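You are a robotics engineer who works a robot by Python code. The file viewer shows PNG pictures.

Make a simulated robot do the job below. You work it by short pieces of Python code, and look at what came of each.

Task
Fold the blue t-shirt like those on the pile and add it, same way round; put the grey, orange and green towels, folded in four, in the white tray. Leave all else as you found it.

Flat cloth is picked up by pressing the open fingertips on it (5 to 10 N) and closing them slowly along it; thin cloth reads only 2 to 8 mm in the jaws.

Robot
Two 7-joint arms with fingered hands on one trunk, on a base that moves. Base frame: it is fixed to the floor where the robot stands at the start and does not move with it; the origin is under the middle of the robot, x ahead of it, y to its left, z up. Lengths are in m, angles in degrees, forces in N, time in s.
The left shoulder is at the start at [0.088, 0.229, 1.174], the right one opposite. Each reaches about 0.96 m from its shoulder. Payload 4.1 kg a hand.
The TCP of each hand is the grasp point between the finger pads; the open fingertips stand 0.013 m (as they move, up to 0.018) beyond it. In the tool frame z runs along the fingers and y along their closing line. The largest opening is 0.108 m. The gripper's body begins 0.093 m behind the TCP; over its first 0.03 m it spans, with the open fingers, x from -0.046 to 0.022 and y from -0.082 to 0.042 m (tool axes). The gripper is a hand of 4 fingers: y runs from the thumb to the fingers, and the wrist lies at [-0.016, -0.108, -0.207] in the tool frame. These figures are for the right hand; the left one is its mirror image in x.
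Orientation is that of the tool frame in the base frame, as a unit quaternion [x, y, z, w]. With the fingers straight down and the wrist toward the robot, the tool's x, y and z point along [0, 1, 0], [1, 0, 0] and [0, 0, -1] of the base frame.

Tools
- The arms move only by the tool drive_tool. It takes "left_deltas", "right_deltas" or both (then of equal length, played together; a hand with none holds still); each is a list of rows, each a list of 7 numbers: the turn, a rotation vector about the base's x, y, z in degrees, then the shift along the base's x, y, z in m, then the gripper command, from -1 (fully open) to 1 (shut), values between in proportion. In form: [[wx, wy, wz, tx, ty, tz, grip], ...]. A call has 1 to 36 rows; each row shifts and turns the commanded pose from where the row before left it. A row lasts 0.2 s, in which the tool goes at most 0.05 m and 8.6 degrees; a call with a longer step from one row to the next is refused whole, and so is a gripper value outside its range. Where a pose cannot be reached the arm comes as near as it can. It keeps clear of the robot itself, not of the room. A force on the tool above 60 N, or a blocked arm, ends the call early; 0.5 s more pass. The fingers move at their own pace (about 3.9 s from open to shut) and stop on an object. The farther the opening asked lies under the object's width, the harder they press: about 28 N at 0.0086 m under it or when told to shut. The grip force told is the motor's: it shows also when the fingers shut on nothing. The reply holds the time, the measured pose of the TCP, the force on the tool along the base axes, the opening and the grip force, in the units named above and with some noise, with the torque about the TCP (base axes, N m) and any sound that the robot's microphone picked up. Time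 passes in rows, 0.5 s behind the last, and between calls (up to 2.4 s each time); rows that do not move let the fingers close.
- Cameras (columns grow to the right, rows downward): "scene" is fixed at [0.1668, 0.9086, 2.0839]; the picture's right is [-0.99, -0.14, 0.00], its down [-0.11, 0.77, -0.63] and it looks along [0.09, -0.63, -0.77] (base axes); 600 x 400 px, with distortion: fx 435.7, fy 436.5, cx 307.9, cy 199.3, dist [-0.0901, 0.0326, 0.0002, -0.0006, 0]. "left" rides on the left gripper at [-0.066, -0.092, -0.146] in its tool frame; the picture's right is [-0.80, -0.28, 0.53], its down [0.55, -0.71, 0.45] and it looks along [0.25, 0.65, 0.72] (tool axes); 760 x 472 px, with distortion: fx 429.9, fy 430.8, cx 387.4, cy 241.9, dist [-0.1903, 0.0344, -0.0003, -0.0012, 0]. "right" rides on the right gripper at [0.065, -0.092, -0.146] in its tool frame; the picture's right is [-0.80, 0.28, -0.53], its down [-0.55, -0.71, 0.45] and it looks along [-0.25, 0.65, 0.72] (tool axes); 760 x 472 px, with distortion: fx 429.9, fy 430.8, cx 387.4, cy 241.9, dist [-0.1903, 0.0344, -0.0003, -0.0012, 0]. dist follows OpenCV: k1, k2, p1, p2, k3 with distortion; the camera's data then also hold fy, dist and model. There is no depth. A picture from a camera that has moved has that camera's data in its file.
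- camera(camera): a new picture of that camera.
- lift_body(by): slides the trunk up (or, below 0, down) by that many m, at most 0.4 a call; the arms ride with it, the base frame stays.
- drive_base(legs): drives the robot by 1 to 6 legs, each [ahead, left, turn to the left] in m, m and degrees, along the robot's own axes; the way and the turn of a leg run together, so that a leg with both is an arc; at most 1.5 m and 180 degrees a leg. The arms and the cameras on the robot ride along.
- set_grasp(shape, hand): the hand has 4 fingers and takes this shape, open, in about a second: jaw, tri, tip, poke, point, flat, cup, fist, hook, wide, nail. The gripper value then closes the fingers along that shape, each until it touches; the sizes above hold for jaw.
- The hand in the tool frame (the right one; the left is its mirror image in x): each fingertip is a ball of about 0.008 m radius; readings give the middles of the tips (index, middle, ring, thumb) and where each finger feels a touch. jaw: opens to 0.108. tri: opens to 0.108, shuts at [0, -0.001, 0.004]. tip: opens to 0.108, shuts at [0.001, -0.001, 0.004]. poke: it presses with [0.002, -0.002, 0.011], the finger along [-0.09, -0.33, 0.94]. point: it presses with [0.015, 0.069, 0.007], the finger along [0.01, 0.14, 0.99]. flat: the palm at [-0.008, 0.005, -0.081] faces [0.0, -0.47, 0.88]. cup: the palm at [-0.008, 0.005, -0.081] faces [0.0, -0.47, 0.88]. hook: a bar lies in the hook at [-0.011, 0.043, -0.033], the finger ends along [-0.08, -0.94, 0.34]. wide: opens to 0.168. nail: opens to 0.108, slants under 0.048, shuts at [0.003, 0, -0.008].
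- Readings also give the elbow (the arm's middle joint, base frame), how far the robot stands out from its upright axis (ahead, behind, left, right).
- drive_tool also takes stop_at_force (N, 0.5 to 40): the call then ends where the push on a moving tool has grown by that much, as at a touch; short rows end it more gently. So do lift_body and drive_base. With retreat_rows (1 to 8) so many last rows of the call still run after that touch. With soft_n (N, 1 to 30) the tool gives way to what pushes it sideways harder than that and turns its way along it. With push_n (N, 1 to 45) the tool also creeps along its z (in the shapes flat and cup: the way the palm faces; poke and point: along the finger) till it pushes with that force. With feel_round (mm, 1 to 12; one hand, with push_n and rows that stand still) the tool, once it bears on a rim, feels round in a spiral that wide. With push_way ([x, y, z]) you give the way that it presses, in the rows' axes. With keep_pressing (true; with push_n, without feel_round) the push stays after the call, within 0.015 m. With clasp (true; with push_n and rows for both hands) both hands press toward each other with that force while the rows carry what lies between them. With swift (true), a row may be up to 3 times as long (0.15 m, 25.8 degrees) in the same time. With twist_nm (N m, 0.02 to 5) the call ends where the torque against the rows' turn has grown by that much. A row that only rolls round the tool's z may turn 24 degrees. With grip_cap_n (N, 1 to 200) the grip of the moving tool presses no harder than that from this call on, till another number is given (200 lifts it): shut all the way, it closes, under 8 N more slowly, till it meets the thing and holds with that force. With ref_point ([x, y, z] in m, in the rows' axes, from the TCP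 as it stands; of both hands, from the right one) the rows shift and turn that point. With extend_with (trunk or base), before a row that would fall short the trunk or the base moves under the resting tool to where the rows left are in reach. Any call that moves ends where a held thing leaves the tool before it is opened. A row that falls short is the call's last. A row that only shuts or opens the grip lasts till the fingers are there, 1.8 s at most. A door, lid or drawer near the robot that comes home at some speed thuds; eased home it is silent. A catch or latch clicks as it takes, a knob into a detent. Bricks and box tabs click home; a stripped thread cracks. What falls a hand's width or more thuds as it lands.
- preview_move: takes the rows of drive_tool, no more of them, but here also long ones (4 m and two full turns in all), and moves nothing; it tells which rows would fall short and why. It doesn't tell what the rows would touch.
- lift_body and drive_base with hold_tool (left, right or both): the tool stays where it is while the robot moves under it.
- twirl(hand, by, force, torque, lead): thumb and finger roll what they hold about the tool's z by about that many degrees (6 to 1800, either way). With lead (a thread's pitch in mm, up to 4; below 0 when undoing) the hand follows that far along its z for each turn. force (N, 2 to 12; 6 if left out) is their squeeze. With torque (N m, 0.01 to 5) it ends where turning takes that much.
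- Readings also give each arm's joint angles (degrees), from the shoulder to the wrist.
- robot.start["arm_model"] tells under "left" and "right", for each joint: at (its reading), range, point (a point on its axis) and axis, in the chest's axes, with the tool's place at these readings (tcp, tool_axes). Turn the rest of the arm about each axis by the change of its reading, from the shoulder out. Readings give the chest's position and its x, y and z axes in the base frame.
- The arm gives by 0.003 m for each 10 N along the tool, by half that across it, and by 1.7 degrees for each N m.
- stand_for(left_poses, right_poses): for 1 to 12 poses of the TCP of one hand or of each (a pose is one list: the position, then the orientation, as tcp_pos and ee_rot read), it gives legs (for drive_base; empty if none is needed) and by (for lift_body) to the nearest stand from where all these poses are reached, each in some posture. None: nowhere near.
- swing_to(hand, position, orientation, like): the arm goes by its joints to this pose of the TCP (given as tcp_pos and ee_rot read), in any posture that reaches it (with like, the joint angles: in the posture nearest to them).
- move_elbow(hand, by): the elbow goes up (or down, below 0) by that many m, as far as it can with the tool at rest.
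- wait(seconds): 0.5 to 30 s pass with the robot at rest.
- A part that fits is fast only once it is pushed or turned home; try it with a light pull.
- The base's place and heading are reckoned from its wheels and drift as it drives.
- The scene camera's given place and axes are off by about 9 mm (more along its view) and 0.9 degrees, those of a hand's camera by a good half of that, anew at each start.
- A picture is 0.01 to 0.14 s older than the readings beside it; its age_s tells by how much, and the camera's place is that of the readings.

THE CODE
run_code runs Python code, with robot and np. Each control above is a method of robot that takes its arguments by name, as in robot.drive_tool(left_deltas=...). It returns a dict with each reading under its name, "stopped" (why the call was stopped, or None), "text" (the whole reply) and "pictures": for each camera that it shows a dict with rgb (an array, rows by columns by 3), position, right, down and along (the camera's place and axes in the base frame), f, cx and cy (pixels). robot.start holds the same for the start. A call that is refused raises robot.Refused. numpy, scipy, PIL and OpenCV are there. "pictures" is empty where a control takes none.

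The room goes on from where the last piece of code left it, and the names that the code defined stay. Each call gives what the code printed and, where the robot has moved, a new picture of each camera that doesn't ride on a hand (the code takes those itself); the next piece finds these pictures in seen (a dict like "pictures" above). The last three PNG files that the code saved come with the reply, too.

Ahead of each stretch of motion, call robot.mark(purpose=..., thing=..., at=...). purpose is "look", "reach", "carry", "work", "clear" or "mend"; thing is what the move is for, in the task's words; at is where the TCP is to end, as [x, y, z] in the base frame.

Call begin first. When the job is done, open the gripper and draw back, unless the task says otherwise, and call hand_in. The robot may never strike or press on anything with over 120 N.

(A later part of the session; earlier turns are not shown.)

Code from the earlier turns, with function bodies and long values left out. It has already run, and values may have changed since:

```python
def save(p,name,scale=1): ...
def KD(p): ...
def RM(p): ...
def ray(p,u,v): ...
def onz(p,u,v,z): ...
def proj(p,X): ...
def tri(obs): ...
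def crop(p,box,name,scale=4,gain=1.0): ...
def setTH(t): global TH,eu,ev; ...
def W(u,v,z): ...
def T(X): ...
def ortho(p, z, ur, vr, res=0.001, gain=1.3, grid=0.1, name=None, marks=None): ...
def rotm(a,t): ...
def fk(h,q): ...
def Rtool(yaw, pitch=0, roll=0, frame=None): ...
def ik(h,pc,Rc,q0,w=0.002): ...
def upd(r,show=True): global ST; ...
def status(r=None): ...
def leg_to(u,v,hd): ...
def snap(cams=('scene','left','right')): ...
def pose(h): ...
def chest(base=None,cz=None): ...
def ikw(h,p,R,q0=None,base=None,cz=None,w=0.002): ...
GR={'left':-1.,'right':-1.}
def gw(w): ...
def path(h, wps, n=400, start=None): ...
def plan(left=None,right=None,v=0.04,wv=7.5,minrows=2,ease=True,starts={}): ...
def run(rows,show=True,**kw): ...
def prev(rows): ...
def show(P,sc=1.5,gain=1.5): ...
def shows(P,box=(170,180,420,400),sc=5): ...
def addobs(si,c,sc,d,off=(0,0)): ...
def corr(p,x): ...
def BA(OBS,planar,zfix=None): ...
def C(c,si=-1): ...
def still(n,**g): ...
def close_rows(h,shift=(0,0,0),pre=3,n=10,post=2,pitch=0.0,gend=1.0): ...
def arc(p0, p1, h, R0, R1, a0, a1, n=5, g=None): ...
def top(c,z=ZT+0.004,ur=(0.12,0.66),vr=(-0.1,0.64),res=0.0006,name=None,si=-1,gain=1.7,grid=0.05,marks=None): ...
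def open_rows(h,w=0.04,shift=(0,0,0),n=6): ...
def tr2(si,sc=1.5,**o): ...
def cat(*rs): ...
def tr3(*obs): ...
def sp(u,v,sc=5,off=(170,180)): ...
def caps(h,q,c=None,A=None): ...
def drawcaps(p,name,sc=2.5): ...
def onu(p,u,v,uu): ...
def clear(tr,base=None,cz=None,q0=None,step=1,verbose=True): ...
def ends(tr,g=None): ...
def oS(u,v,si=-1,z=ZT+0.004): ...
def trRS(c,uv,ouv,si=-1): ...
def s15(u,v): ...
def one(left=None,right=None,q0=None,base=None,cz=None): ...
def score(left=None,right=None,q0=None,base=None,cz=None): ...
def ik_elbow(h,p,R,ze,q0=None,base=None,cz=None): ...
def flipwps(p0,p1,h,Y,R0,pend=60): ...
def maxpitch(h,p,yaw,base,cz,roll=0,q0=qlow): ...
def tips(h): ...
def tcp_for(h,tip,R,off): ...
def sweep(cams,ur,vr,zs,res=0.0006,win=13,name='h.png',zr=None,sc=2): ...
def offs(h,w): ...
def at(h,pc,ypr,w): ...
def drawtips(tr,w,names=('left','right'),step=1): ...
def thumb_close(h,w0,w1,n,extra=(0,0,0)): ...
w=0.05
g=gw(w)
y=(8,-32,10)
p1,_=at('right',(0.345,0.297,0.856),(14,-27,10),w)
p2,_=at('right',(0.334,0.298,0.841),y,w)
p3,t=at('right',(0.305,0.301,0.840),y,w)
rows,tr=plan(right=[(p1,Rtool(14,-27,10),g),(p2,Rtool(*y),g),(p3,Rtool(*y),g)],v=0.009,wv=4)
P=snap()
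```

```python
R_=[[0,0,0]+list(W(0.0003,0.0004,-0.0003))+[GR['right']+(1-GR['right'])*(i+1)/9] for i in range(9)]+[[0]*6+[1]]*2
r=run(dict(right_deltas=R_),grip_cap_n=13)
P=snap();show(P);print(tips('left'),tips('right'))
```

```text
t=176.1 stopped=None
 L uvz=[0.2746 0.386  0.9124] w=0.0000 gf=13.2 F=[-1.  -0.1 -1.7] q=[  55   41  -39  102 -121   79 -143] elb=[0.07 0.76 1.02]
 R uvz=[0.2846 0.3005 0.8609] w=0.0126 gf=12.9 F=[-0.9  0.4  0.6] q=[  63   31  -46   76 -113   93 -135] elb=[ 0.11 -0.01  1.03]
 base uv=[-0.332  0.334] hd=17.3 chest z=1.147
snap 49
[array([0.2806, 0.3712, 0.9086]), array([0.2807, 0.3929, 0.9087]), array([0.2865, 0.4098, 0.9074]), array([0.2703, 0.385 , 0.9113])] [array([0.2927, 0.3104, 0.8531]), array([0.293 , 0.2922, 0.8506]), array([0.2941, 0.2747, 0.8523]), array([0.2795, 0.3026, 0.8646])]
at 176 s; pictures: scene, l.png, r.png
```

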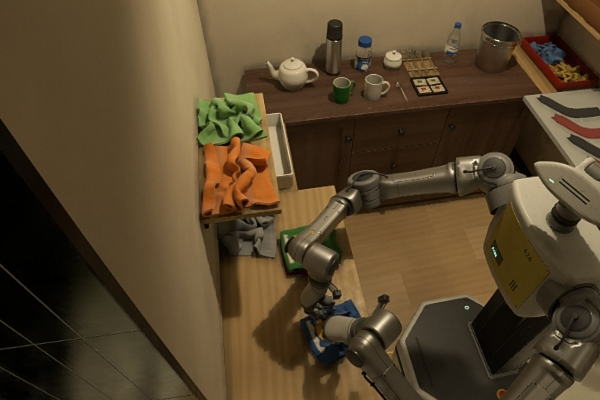

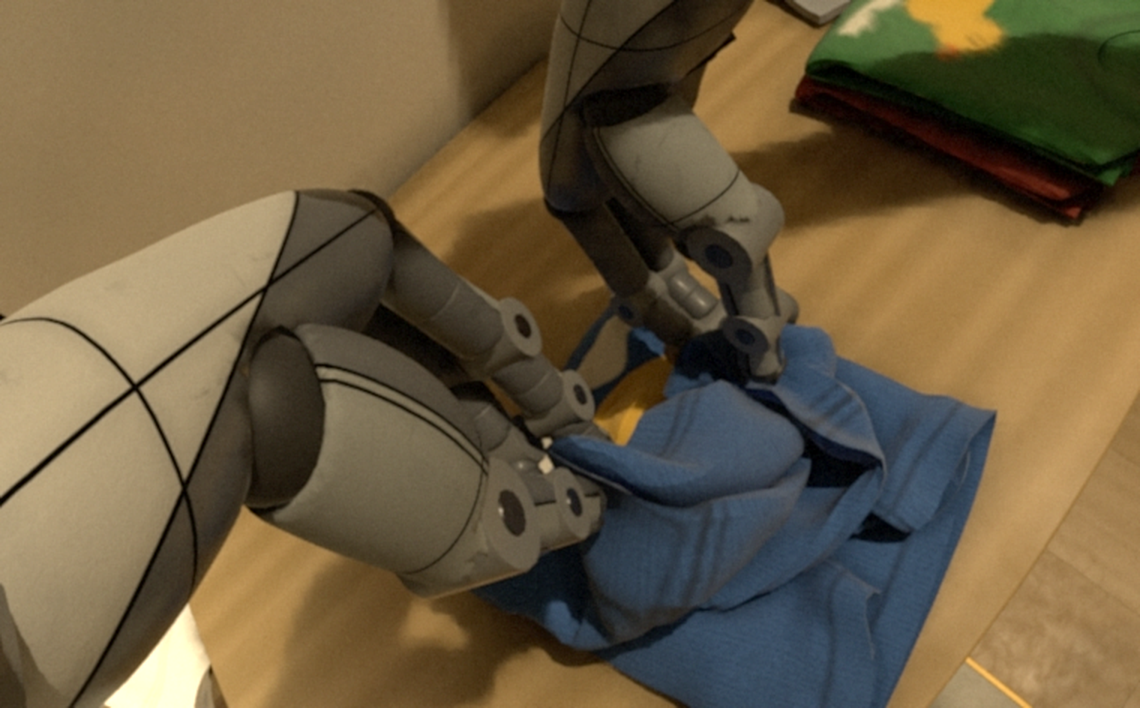

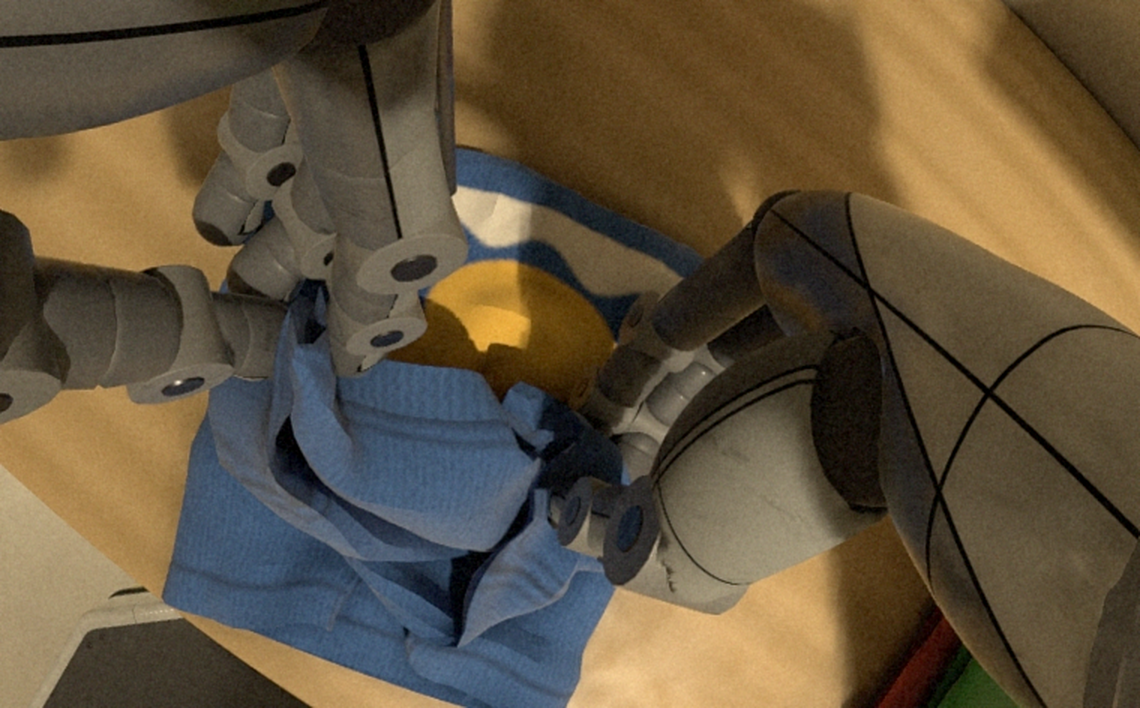

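```python
Lw=[((0.270,0.386,0.915),Rtool(-22,3,-9),1),((0.250,0.384,0.915),Rtool(-21,15,-7),1),((0.225,0.380,0.897),Rtool(-21,30,-5),1),((0.198,0.375,0.862),Rtool(-21,42,-4),1)]
Rw=[((0.282,0.295,0.890),Rtool(20,-12,10),1),((0.268,0.285,0.908),Rtool(32,10,8),1),((0.248,0.276,0.895),Rtool(40,28,5),1),((0.226,0.270,0.862),Rtool(44,42,4),1)]
rows,tr=plan(left=Lw,right=Rw,v=0.015,wv=6)
clear(tr);r=prev(rows)
```

```text
n 17 short {'left': (np.float64(0.003), np.float64(2.4), 16)} {('right', 'shelf'): (np.float64(0.059), 'wrist', 1), ('right', 'pile'): (np.float64(0.055), 'palm', 16), 'arms': (np.float64(0.021), 'palm', 'cam', 0)} {'left': array([   2.,   19.,  -16.,  131., -163.,   46., -171.]), 'right': array([  26.,   53.,  -39.,  116., -137.,   17., -162.])}
16 rows; left hand would fall short: row 15 (row 15: joint 5, 7 at its end (1 is at the shoulder); short by 0.012 m and 3.0 degrees; another posture of the arm reaches the last pose; with extend_with the robot looks for a place from which the rows are in reach)
left fingertips at the last pose, as now bent (base frame): [[0.087, 0.406, 0.867], [0.08, 0.427, 0.862], [0.08, 0.444, 0.862], [0.075, 0.415, 0.858]]
right fingertips at the last pose, as now bent (base frame): [[0.131, 0.338, 0.868], [0.147, 0.33, 0.867], [0.161, 0.319, 0.867], [0.13, 0.323, 0.859]]
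at 176 s; pictures: scene
```

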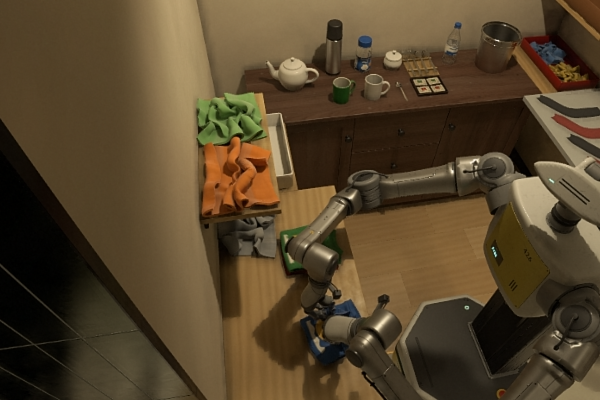

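```python
Lw=[((0.270,0.386,0.915),Rtool(-25,3,-9),1),((0.250,0.384,0.915),Rtool(-28,15,-7),1),((0.225,0.380,0.897),Rtool(-31,29,-5),1),((0.198,0.375,0.864),Rtool(-33,40,-4),1)]
Rw=[((0.282,0.295,0.890),Rtool(20,-12,10),1),((0.268,0.285,0.908),Rtool(30,10,8),1),((0.248,0.276,0.895),Rtool(36,27,5),1),((0.226,0.270,0.864),Rtool(39,40,4),1)]
rows,tr=plan(left=Lw,right=Rw,v=0.015,wv=6)
clear(tr);r=prev(rows)
if 'every row' in r['text']:
    robot.mark(purpose='work',thing='blue t-shirt',at=list(W(0.198,0.375,0.864)))
    run(rows)
    P=snap();show(P);print(tips('left'),tips('right'));shows(P)
```

```text
n 17 short {} {('right', 'shelf'): (np.float64(0.059), 'wrist', 2), 'arms': (np.float64(0.021), 'palm', 'cam', 0)} {'left': array([  18.,   42.,  -32.,  130., -163.,   41., -145.]), 'right': array([  24.,   50.,  -35.,  121., -149.,   27., -152.])}
16 rows; every row is in reach
left fingertips at the last pose, as now bent (base frame): [[0.085, 0.404, 0.868], [0.082, 0.426, 0.864], [0.086, 0.443, 0.864], [0.074, 0.416, 0.86]]
right fingertips at the last pose, as now bent (base frame): [[0.132, 0.339, 0.87], [0.148, 0.329, 0.869], [0.16, 0.317, 0.868], [0.129, 0.323, 0.861]]
t=179.8 stopped=None
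 L uvz=[0.198  0.375  0.8643] w=0.0000 gf=12.9 F=[-2.1  0.3 -2.5] q=[  19   43  -32  130 -164   42 -144] elb=[-0.11  0.81  0.88]
 R uvz=[0.225  0.2699 0.8639] w=0.0092 gf=13.4 F=[-1.1  0.1  1.8] q=[  24   51  -36  122 -150   28 -150] elb=[-0.09 -0.18  0.93]
 base uv=[-0.332  0.334] hd=17.3 chest z=1.146
snap 50
[array([0.2036, 0.3589, 0.8687]), array([0.2062, 0.3804, 0.8643]), array([0.2148, 0.3967, 0.8634]), array([0.1953, 0.3737, 0.8609])] [array([0.2289, 0.2836, 0.8689]), array([0.24  , 0.2692, 0.868 ]), array([0.2477, 0.2542, 0.8672]), array([0.2214, 0.269 , 0.8607])]
at 180 s; pictures: scene, l.png, r.png, s.png
```

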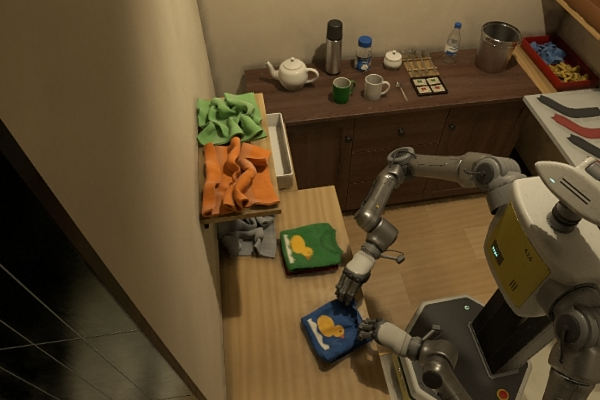

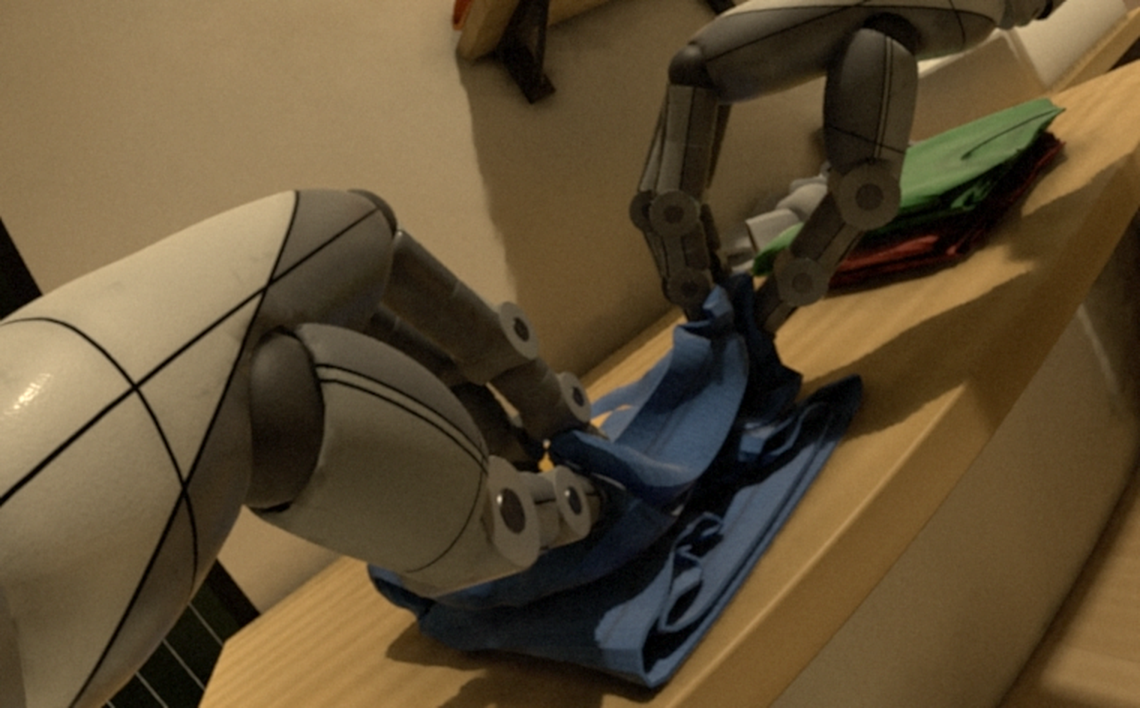

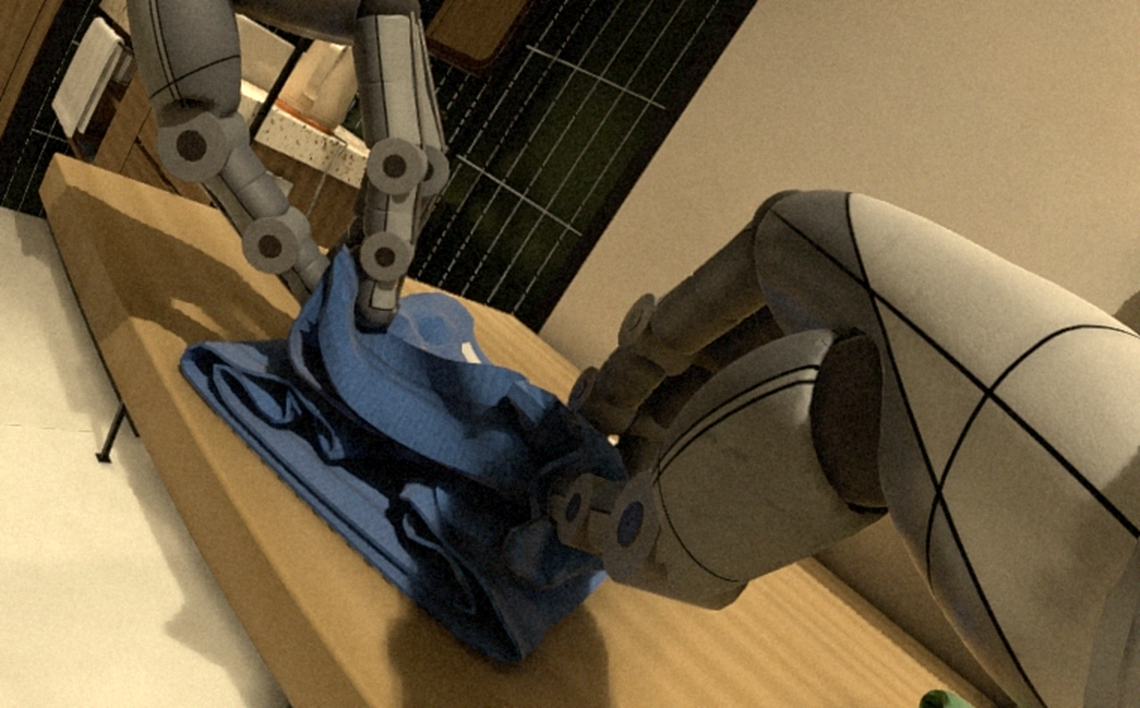

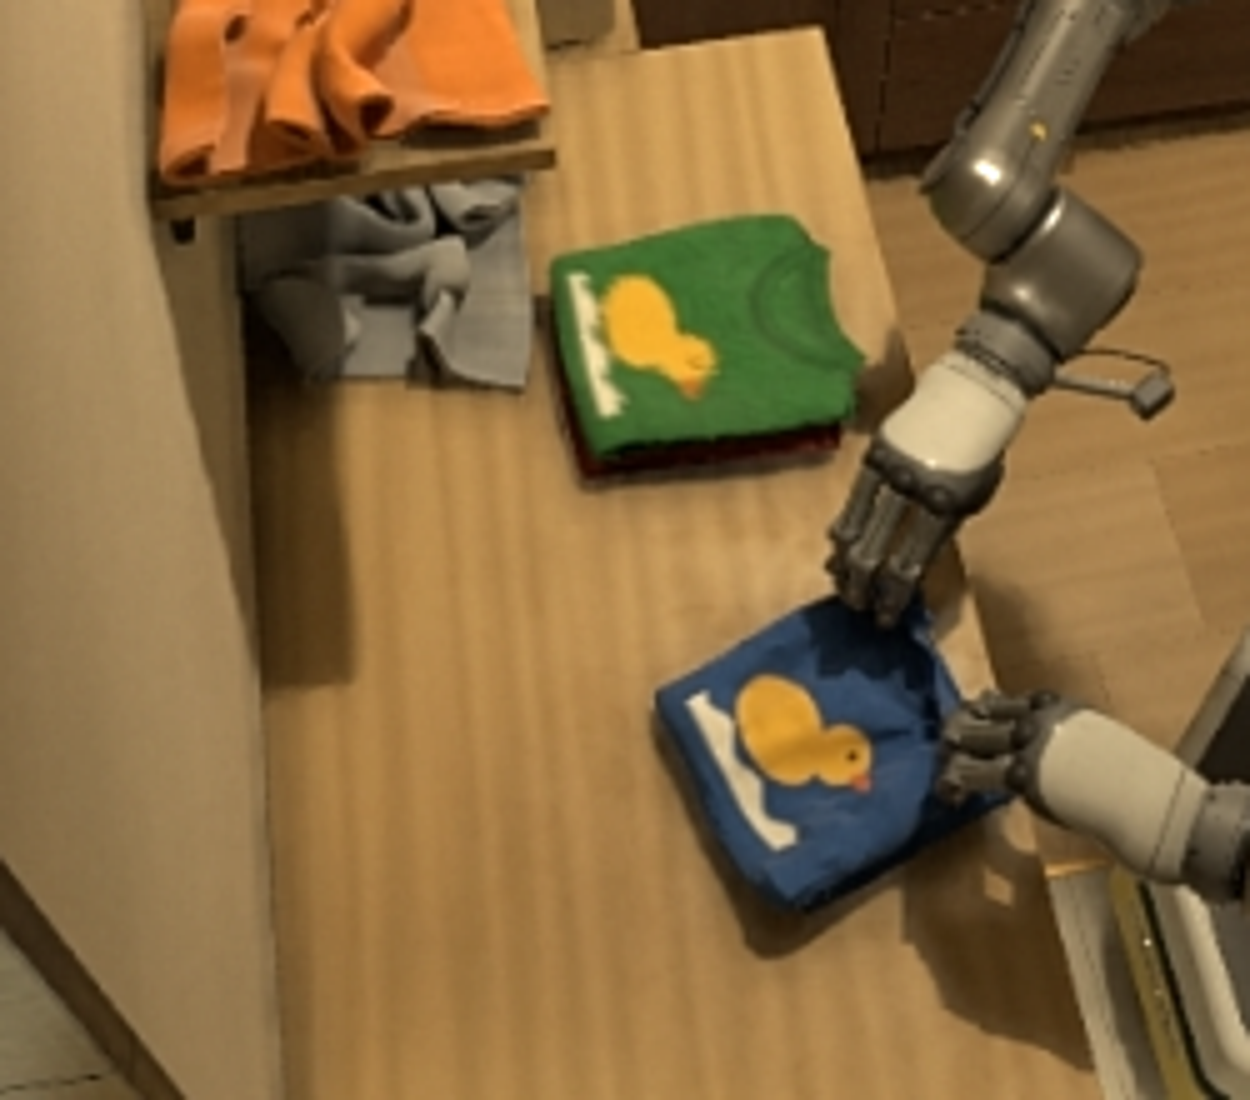

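```python
top('scene',z=0.835,ur=(0.1,0.46),vr=(-0.08,0.5),res=0.0005,gain=1.4,marks=[T(pose(h)[0]) for h in('left','right')])
for c,px in [('left',(655,688)),('left',(860,377)),('right',(182,360)),('right',(518,660))]:
    print(c,T(onz(C(c,-1),px[0]/1.5,px[1]/1.5,0.815)).round(3))
crop(P['left'],(340,150,600,472),'l.png',3.5,2.0)
crop(P['right'],(100,140,440,460),'r.png',3.5,2.0)
```

```text
left [0.174 0.392 0.815]
left [0.218 0.243 0.815]
right [0.172 0.394 0.815]
right [0.213 0.254 0.815]
at 180 s; pictures: top_scene.png, l.png, r.png
```

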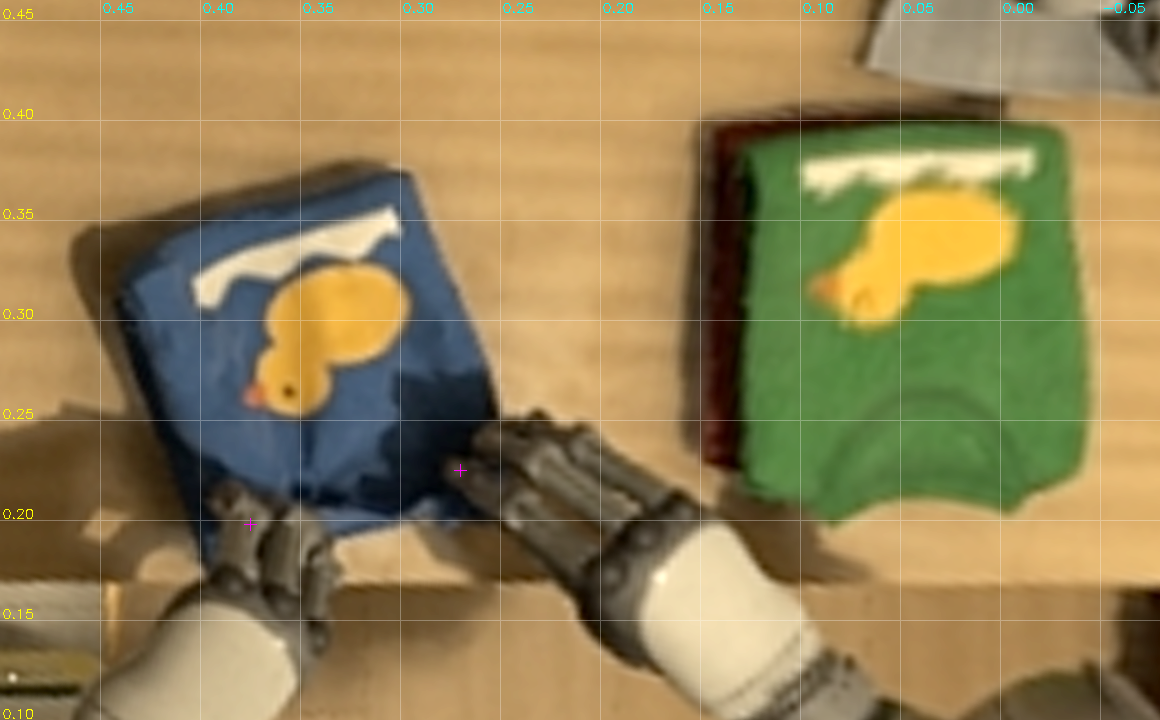

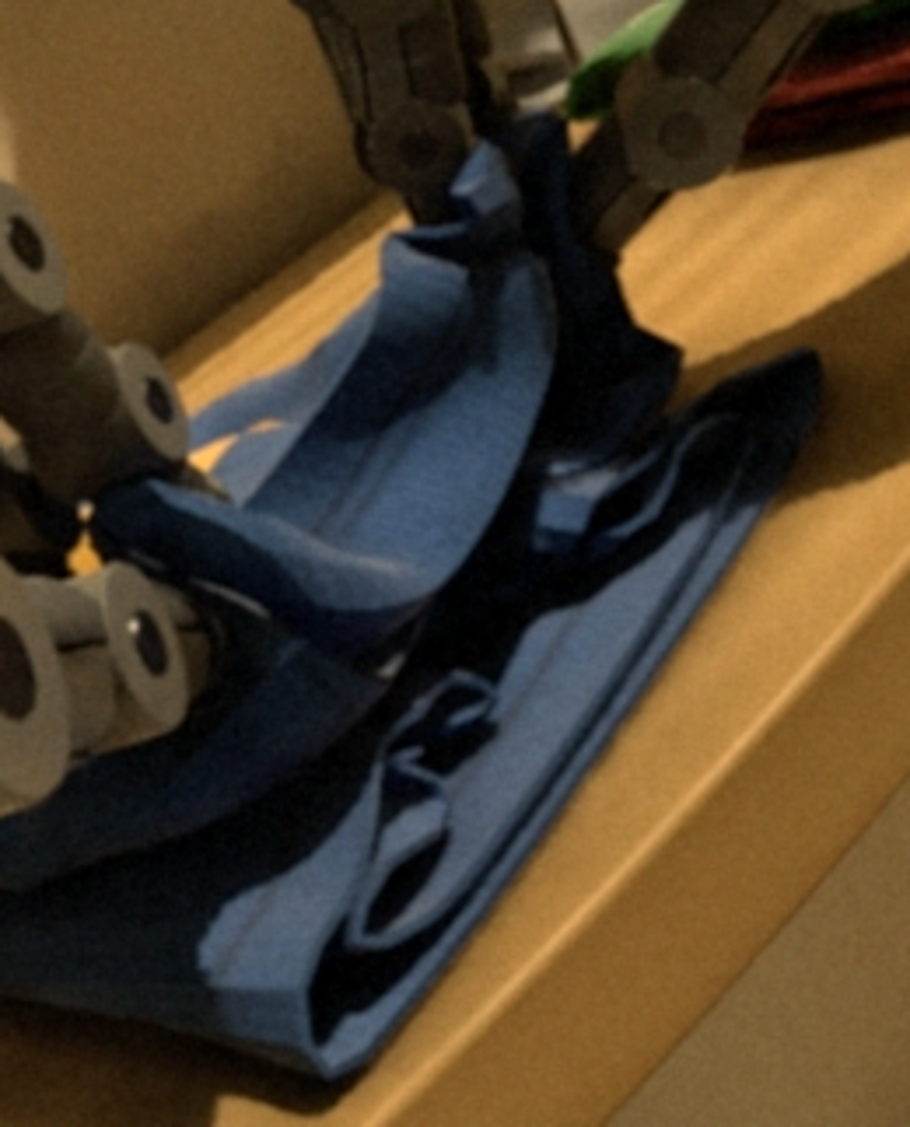

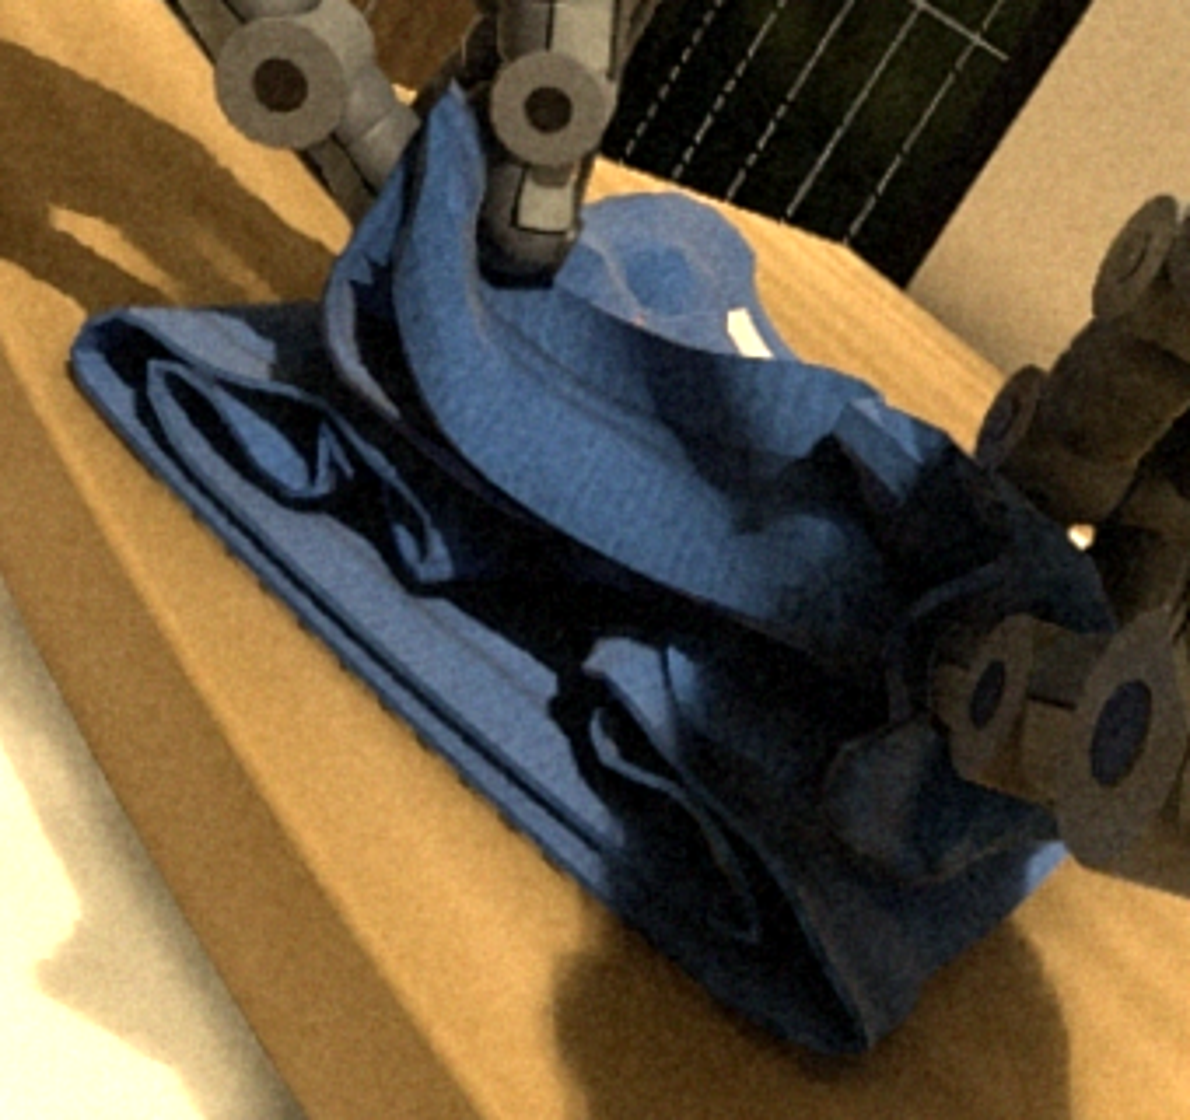

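```python
w=0.036;g=gw(w)
yl=(-26,16,-4);yr=(36,16,4)
pl,tl=at('left',(0.203,0.370,0.848),yl,w);pr,tr_=at('right',(0.232,0.277,0.848),yr,w)
print(pl,tl.round(3).tolist());print(pr,tr_.round(3).tolist())
rows,tr=plan(left=[((0.196,0.374,0.850),Rtool(-32,36,-4),1),(pl,Rtool(*yl),g)],right=[((0.224,0.270,0.850),Rtool(39,36,4),1),(pr,Rtool(*yr),g)],v=0.005,wv=3)
clear(tr);r=prev(rows)
if 'every row' in r['text']:
    robot.mark(purpose='work',thing='blue t-shirt',at=list(W(*pl)))
    run(rows)
    P=snap();show(P);print(tips('left'),tips('right'));shows(P,(280,270,400,380),9)
```

```text
[0.1788 0.3818 0.8476] [[0.199, 0.362, 0.849], [0.207, 0.378, 0.847], [0.215, 0.395, 0.85], [0.158, 0.394, 0.835]]
[0.2102 0.2612 0.8476] [[0.226, 0.285, 0.849], [0.238, 0.269, 0.847], [0.248, 0.254, 0.85], [0.192, 0.246, 0.835]]
n 13 short {} {'arms': (np.float64(0.057), 'fing', 'fing', 6)} {'left': array([  30.,   38.,  -33.,  130., -152.,   75., -142.]), 'right': array([  38.,   51.,  -41.,  121., -136.,   55., -148.])}
12 rows; every row is in reach
left fingertips at the last pose, as now bent (base frame): [[0.068, 0.406, 0.846], [0.06, 0.427, 0.845], [0.061, 0.444, 0.845], [0.053, 0.416, 0.844]]
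right fingertips at the last pose, as now bent (base frame): [[0.122, 0.327, 0.848], [0.136, 0.316, 0.847], [0.148, 0.303, 0.848], [0.117, 0.31, 0.845]]
t=185.5 stopped=None
 L uvz=[0.1789 0.3818 0.8471] w=0.0338 gf=0.0 F=[-1.4 -0.1 -1.7] q=[  30   39  -34  131 -152   75 -141] elb=[-0.04  0.78  0.9 ]
 R uvz=[0.2108 0.2608 0.848 ] w=0.0358 gf=0.1 F=[ 0.4  0.8 -0.8] q=[  36   51  -40  121 -136   55 -148] elb=[-0.03 -0.16  0.97]
 base uv=[-0.332  0.334] hd=17.3 chest z=1.146
snap 51
[array([0.1975, 0.3631, 0.85  ]), array([0.2063, 0.379 , 0.8492]), array([0.2136, 0.3947, 0.8527]), array([0.1579, 0.3938, 0.8369])] [array([0.2248, 0.283 , 0.852 ]), array([0.2371, 0.2675, 0.8505]), array([0.2469, 0.2536, 0.853 ]), array([0.1921, 0.2448, 0.8384])]
at 186 s; pictures: scene, l.png, r.png, s.png
```

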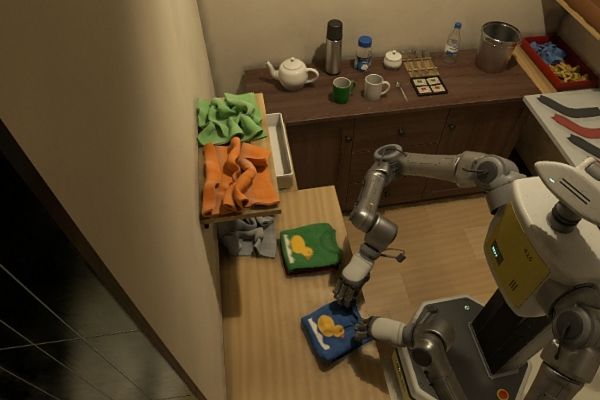

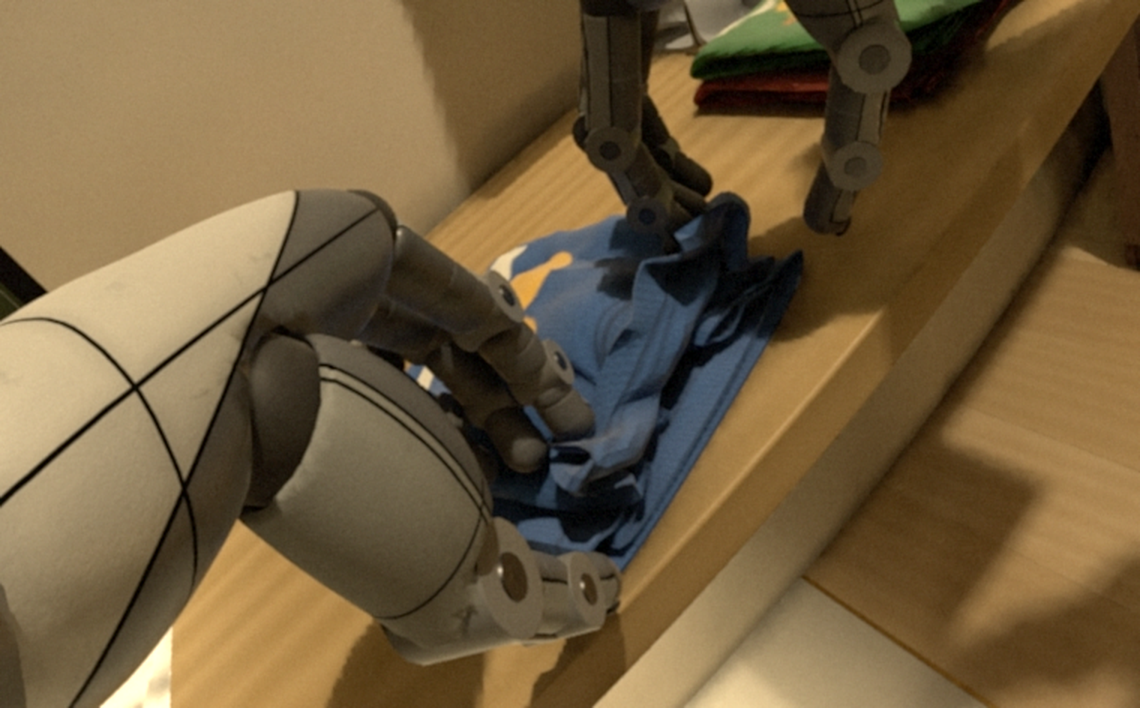

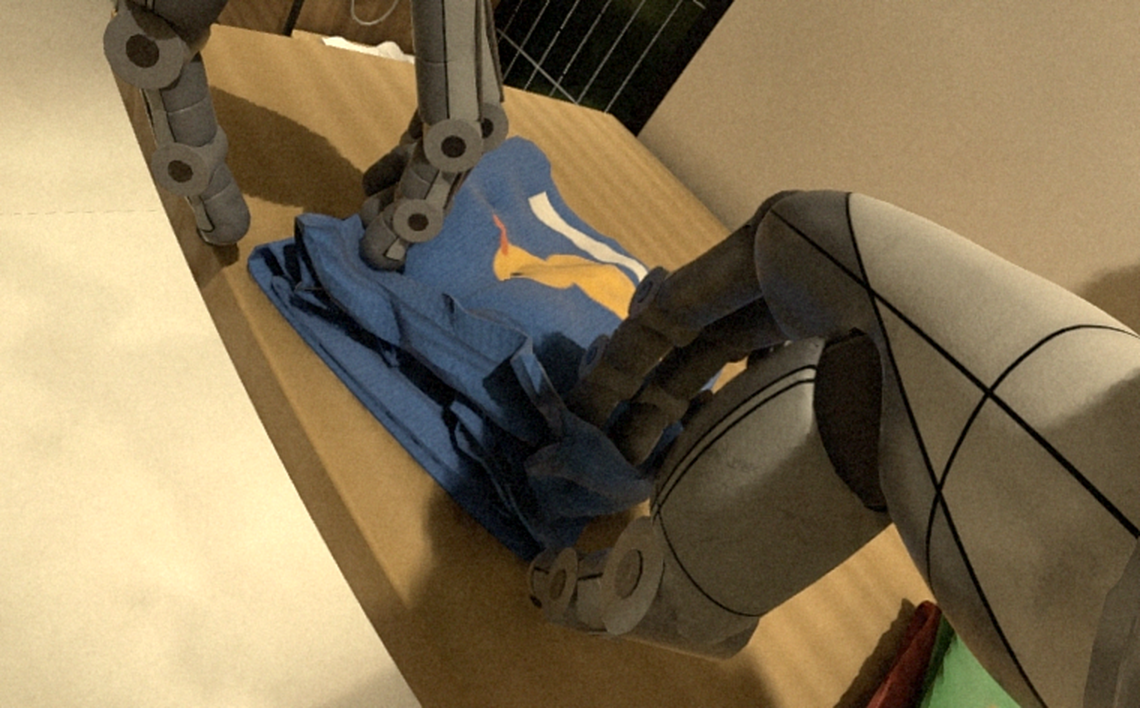

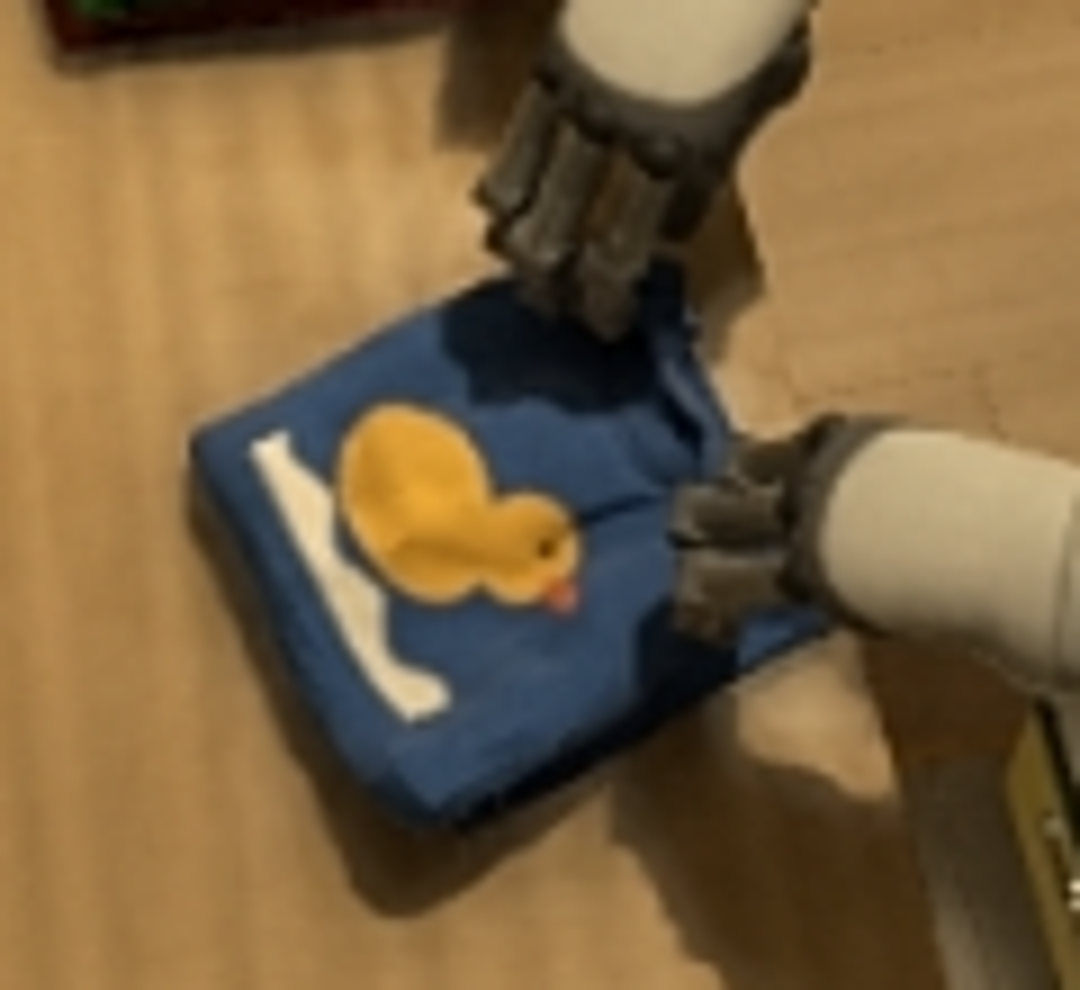

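```python
tr2(-1,L=(640,264),R=(528,338))
tr2(-1,L=(570,490),R=(300,218))
tr2(-1,L=(735,197),R=(648,495))
tr2(-1,L=(800,253),R=(530,555))
tr2(-1,L=(628,565),R=(250,265))
crop(P['left'],(320,110,560,400),'l.png',4,2.0)
crop(P['right'],(150,110,450,390),'r.png',4,2.0)
```

```text
[0.2166 0.3088 0.8599] [0.0019, 0.0019]
[0.1772 0.3802 0.8466] [0.0019, 0.0019]
[0.2336 0.2517 0.8439] [0.0003, 0.0003]
[0.2009 0.2577 0.8237] [0.0022, 0.0022]
[0.1669 0.3843 0.8219] [0.0001, 0.0001]
at 186 s; pictures: l.png, r.png
```

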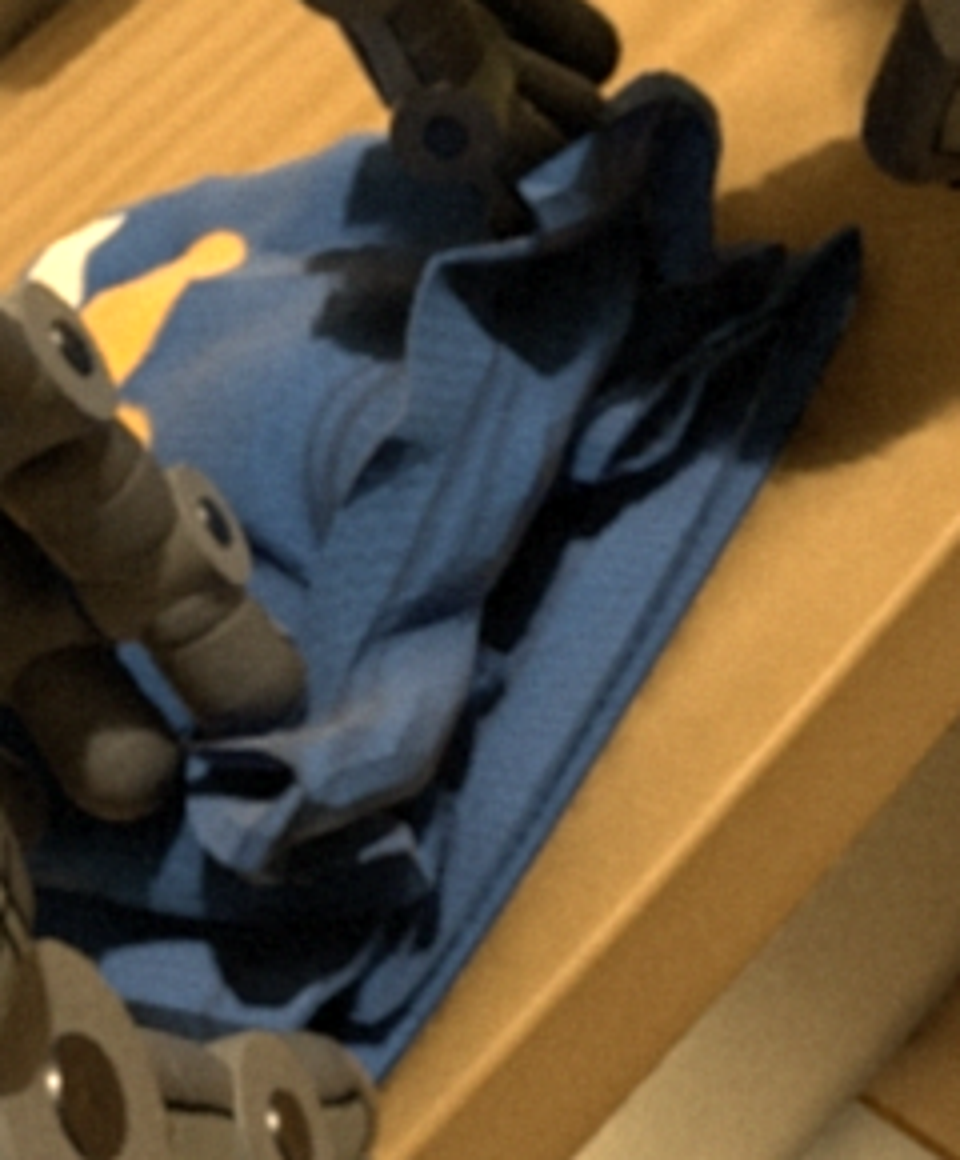

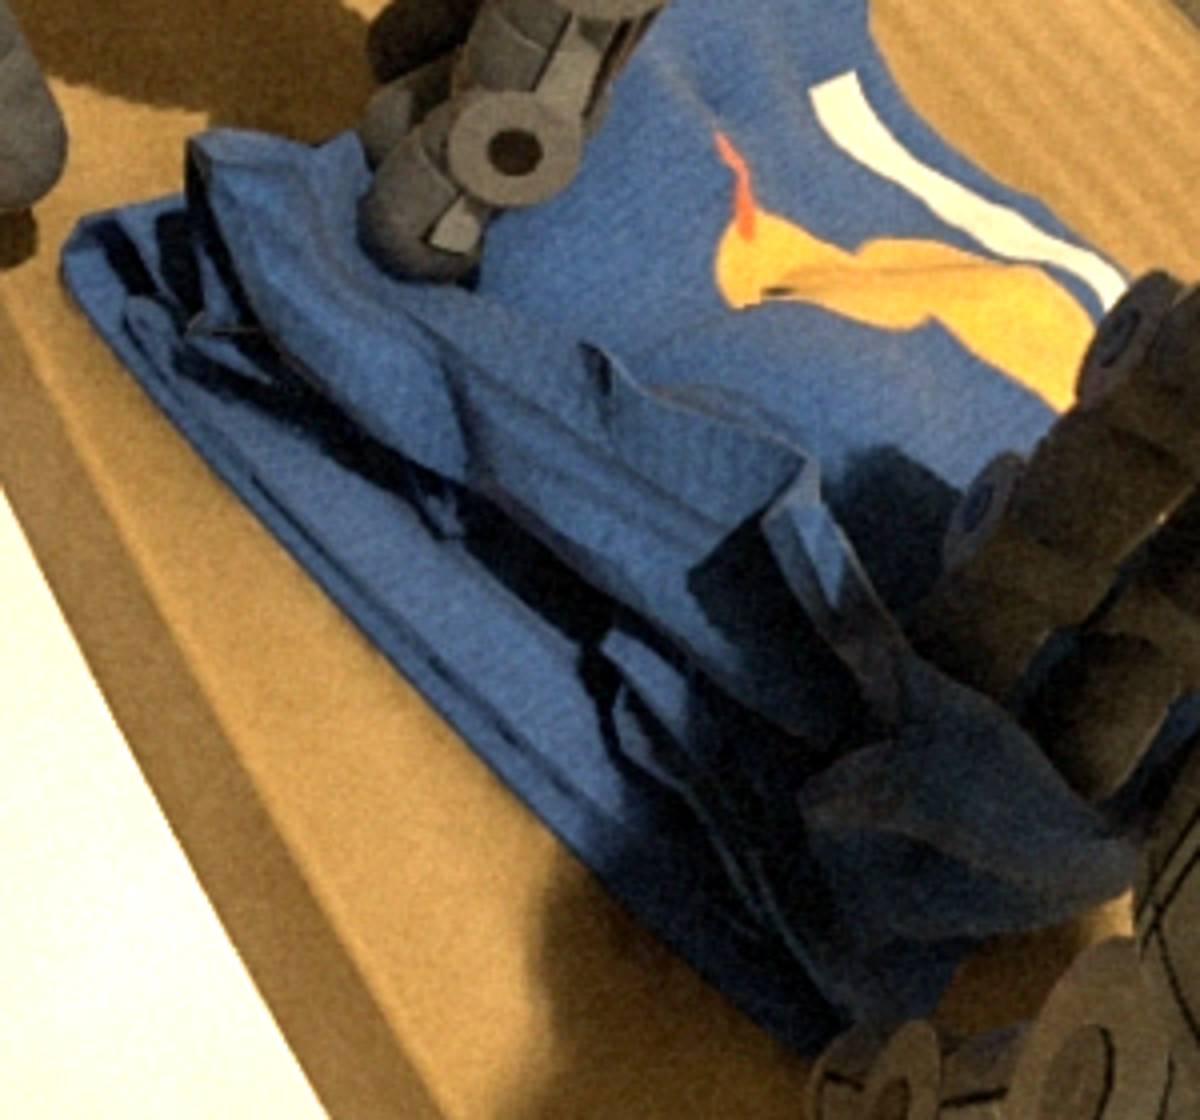

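```python
w=0.036;g=gw(w)
yl=(-26,-3,-5);yr=(24,-8,7)
pl,tl=at('left',(0.275,0.390,0.842),yl,w)
pr,tr_=at('right',(0.243,0.303,0.840),yr,w)
pr2,_=at('right',(0.205,0.297,0.839),yr,w)
pr3,_=at('right',(0.172,0.292,0.835),yr,w)
print(pl,tl.round(3).tolist());print(pr,tr_.round(3).tolist())
cl=T(pose('left')[0]);cr=T(pose('right')[0])
rows,tr=plan(left=[(cl+[0.012,0.004,0.024],Rtool(-26,10,-4),g),(pl+[-0.012,0,0.022],Rtool(*yl),g),(pl,Rtool(*yl),g)],
   right=[(cr+[0.012,0.008,0.022],Rtool(32,6,5),g),(pr+[0.004,-0.004,0.020],Rtool(*yr),g),(pr+[0.002,0,0.012],Rtool(*yr),g)],v=0.015,wv=5)
qs=clear(tr);r=prev(rows)
rows2,tr2_=plan(right=[(pr,None,None),(pr2,None,None),(pr3,None,None)],v=0.009,starts=ends(tr))
qs2=clear({'right':tr2_['right'],'left':(np.repeat(tr['left'][0][-1:],len(tr2_['right'][0]),0),np.repeat(tr['left'][1][-1:],len(tr2_['right'][0]),0))},q0=qs)
```

```text
[0.252  0.4013 0.8504] [[0.271, 0.381, 0.843], [0.279, 0.399, 0.841], [0.287, 0.415, 0.844], [0.229, 0.414, 0.847]]
[0.2205 0.2926 0.8506] [[0.239, 0.312, 0.841], [0.247, 0.294, 0.839], [0.254, 0.278, 0.841], [0.197, 0.281, 0.849]]
n 11 short {} {'arms': (np.float64(0.044), 'cam', 'cam', 8)} {'left': array([  44.,   37.,  -33.,  106., -132.,   83., -151.]), 'right': array([  53.,   40.,  -44.,  107., -125.,   82., -138.])}
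10 rows; every row is in reach
left fingertips at the last pose, as now bent (base frame): [[0.142, 0.447, 0.845], [0.145, 0.465, 0.844], [0.149, 0.482, 0.846], [0.094, 0.464, 0.848]]
right fingertips at the last pose, as now bent (base frame): [[0.135, 0.37, 0.856], [0.147, 0.355, 0.854], [0.16, 0.343, 0.856], [0.105, 0.328, 0.863]]
n 12 short {} {'arms': (np.float64(0.043), 'cam', 'cam', 2)} {'right': array([  48.,   42.,  -45.,  120., -129.,   86., -130.]), 'left': array([  44.,   37.,  -33.,  106., -132.,   83., -151.])}
at 186 s; pictures: scene
```

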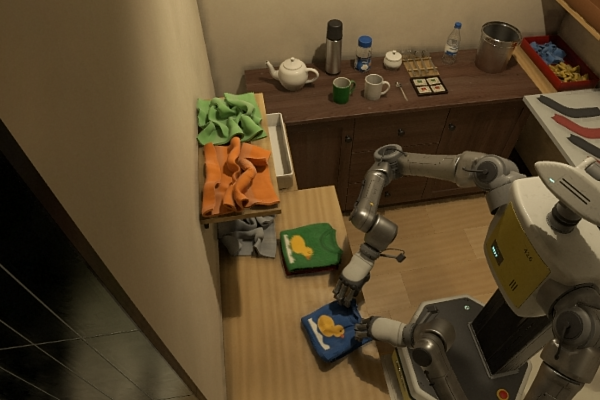

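```python
robot.mark(purpose='work',thing='blue t-shirt',at=list(W(*pl)))
run(rows,show=False)
run(still(4,left=None),push_n=4,push_way=[0,0,-1])
P=snap();show(P);print(tips('left'),tips('right'))
```

```text
t=189.3 stopped=None
 L uvz=[0.2514 0.4017 0.8443] w=0.0346 gf=0.1 F=[-1.1  0.8  0.3] q=[  43   37  -33  107 -133   82 -151] elb=[0.03 0.75 0.95]
 R uvz=[0.222  0.2927 0.8626] w=0.0358 gf=0.0 F=[0.3 1.  0.8] q=[  53   40  -44  108 -125   83 -137] elb=[ 0.06 -0.08  1.  ]
 base uv=[-0.332  0.334] hd=17.3 chest z=1.146
snap 52
[array([0.2696, 0.3831, 0.839 ]), array([0.2781, 0.3995, 0.8374]), array([0.2865, 0.4144, 0.8409]), array([0.2286, 0.4146, 0.8426])] [array([0.2397, 0.3115, 0.8565]), array([0.2478, 0.2936, 0.8538]), array([0.2555, 0.2783, 0.8554]), array([0.1988, 0.2802, 0.864 ])]
at 189 s; pictures: scene, l.png, r.png
```

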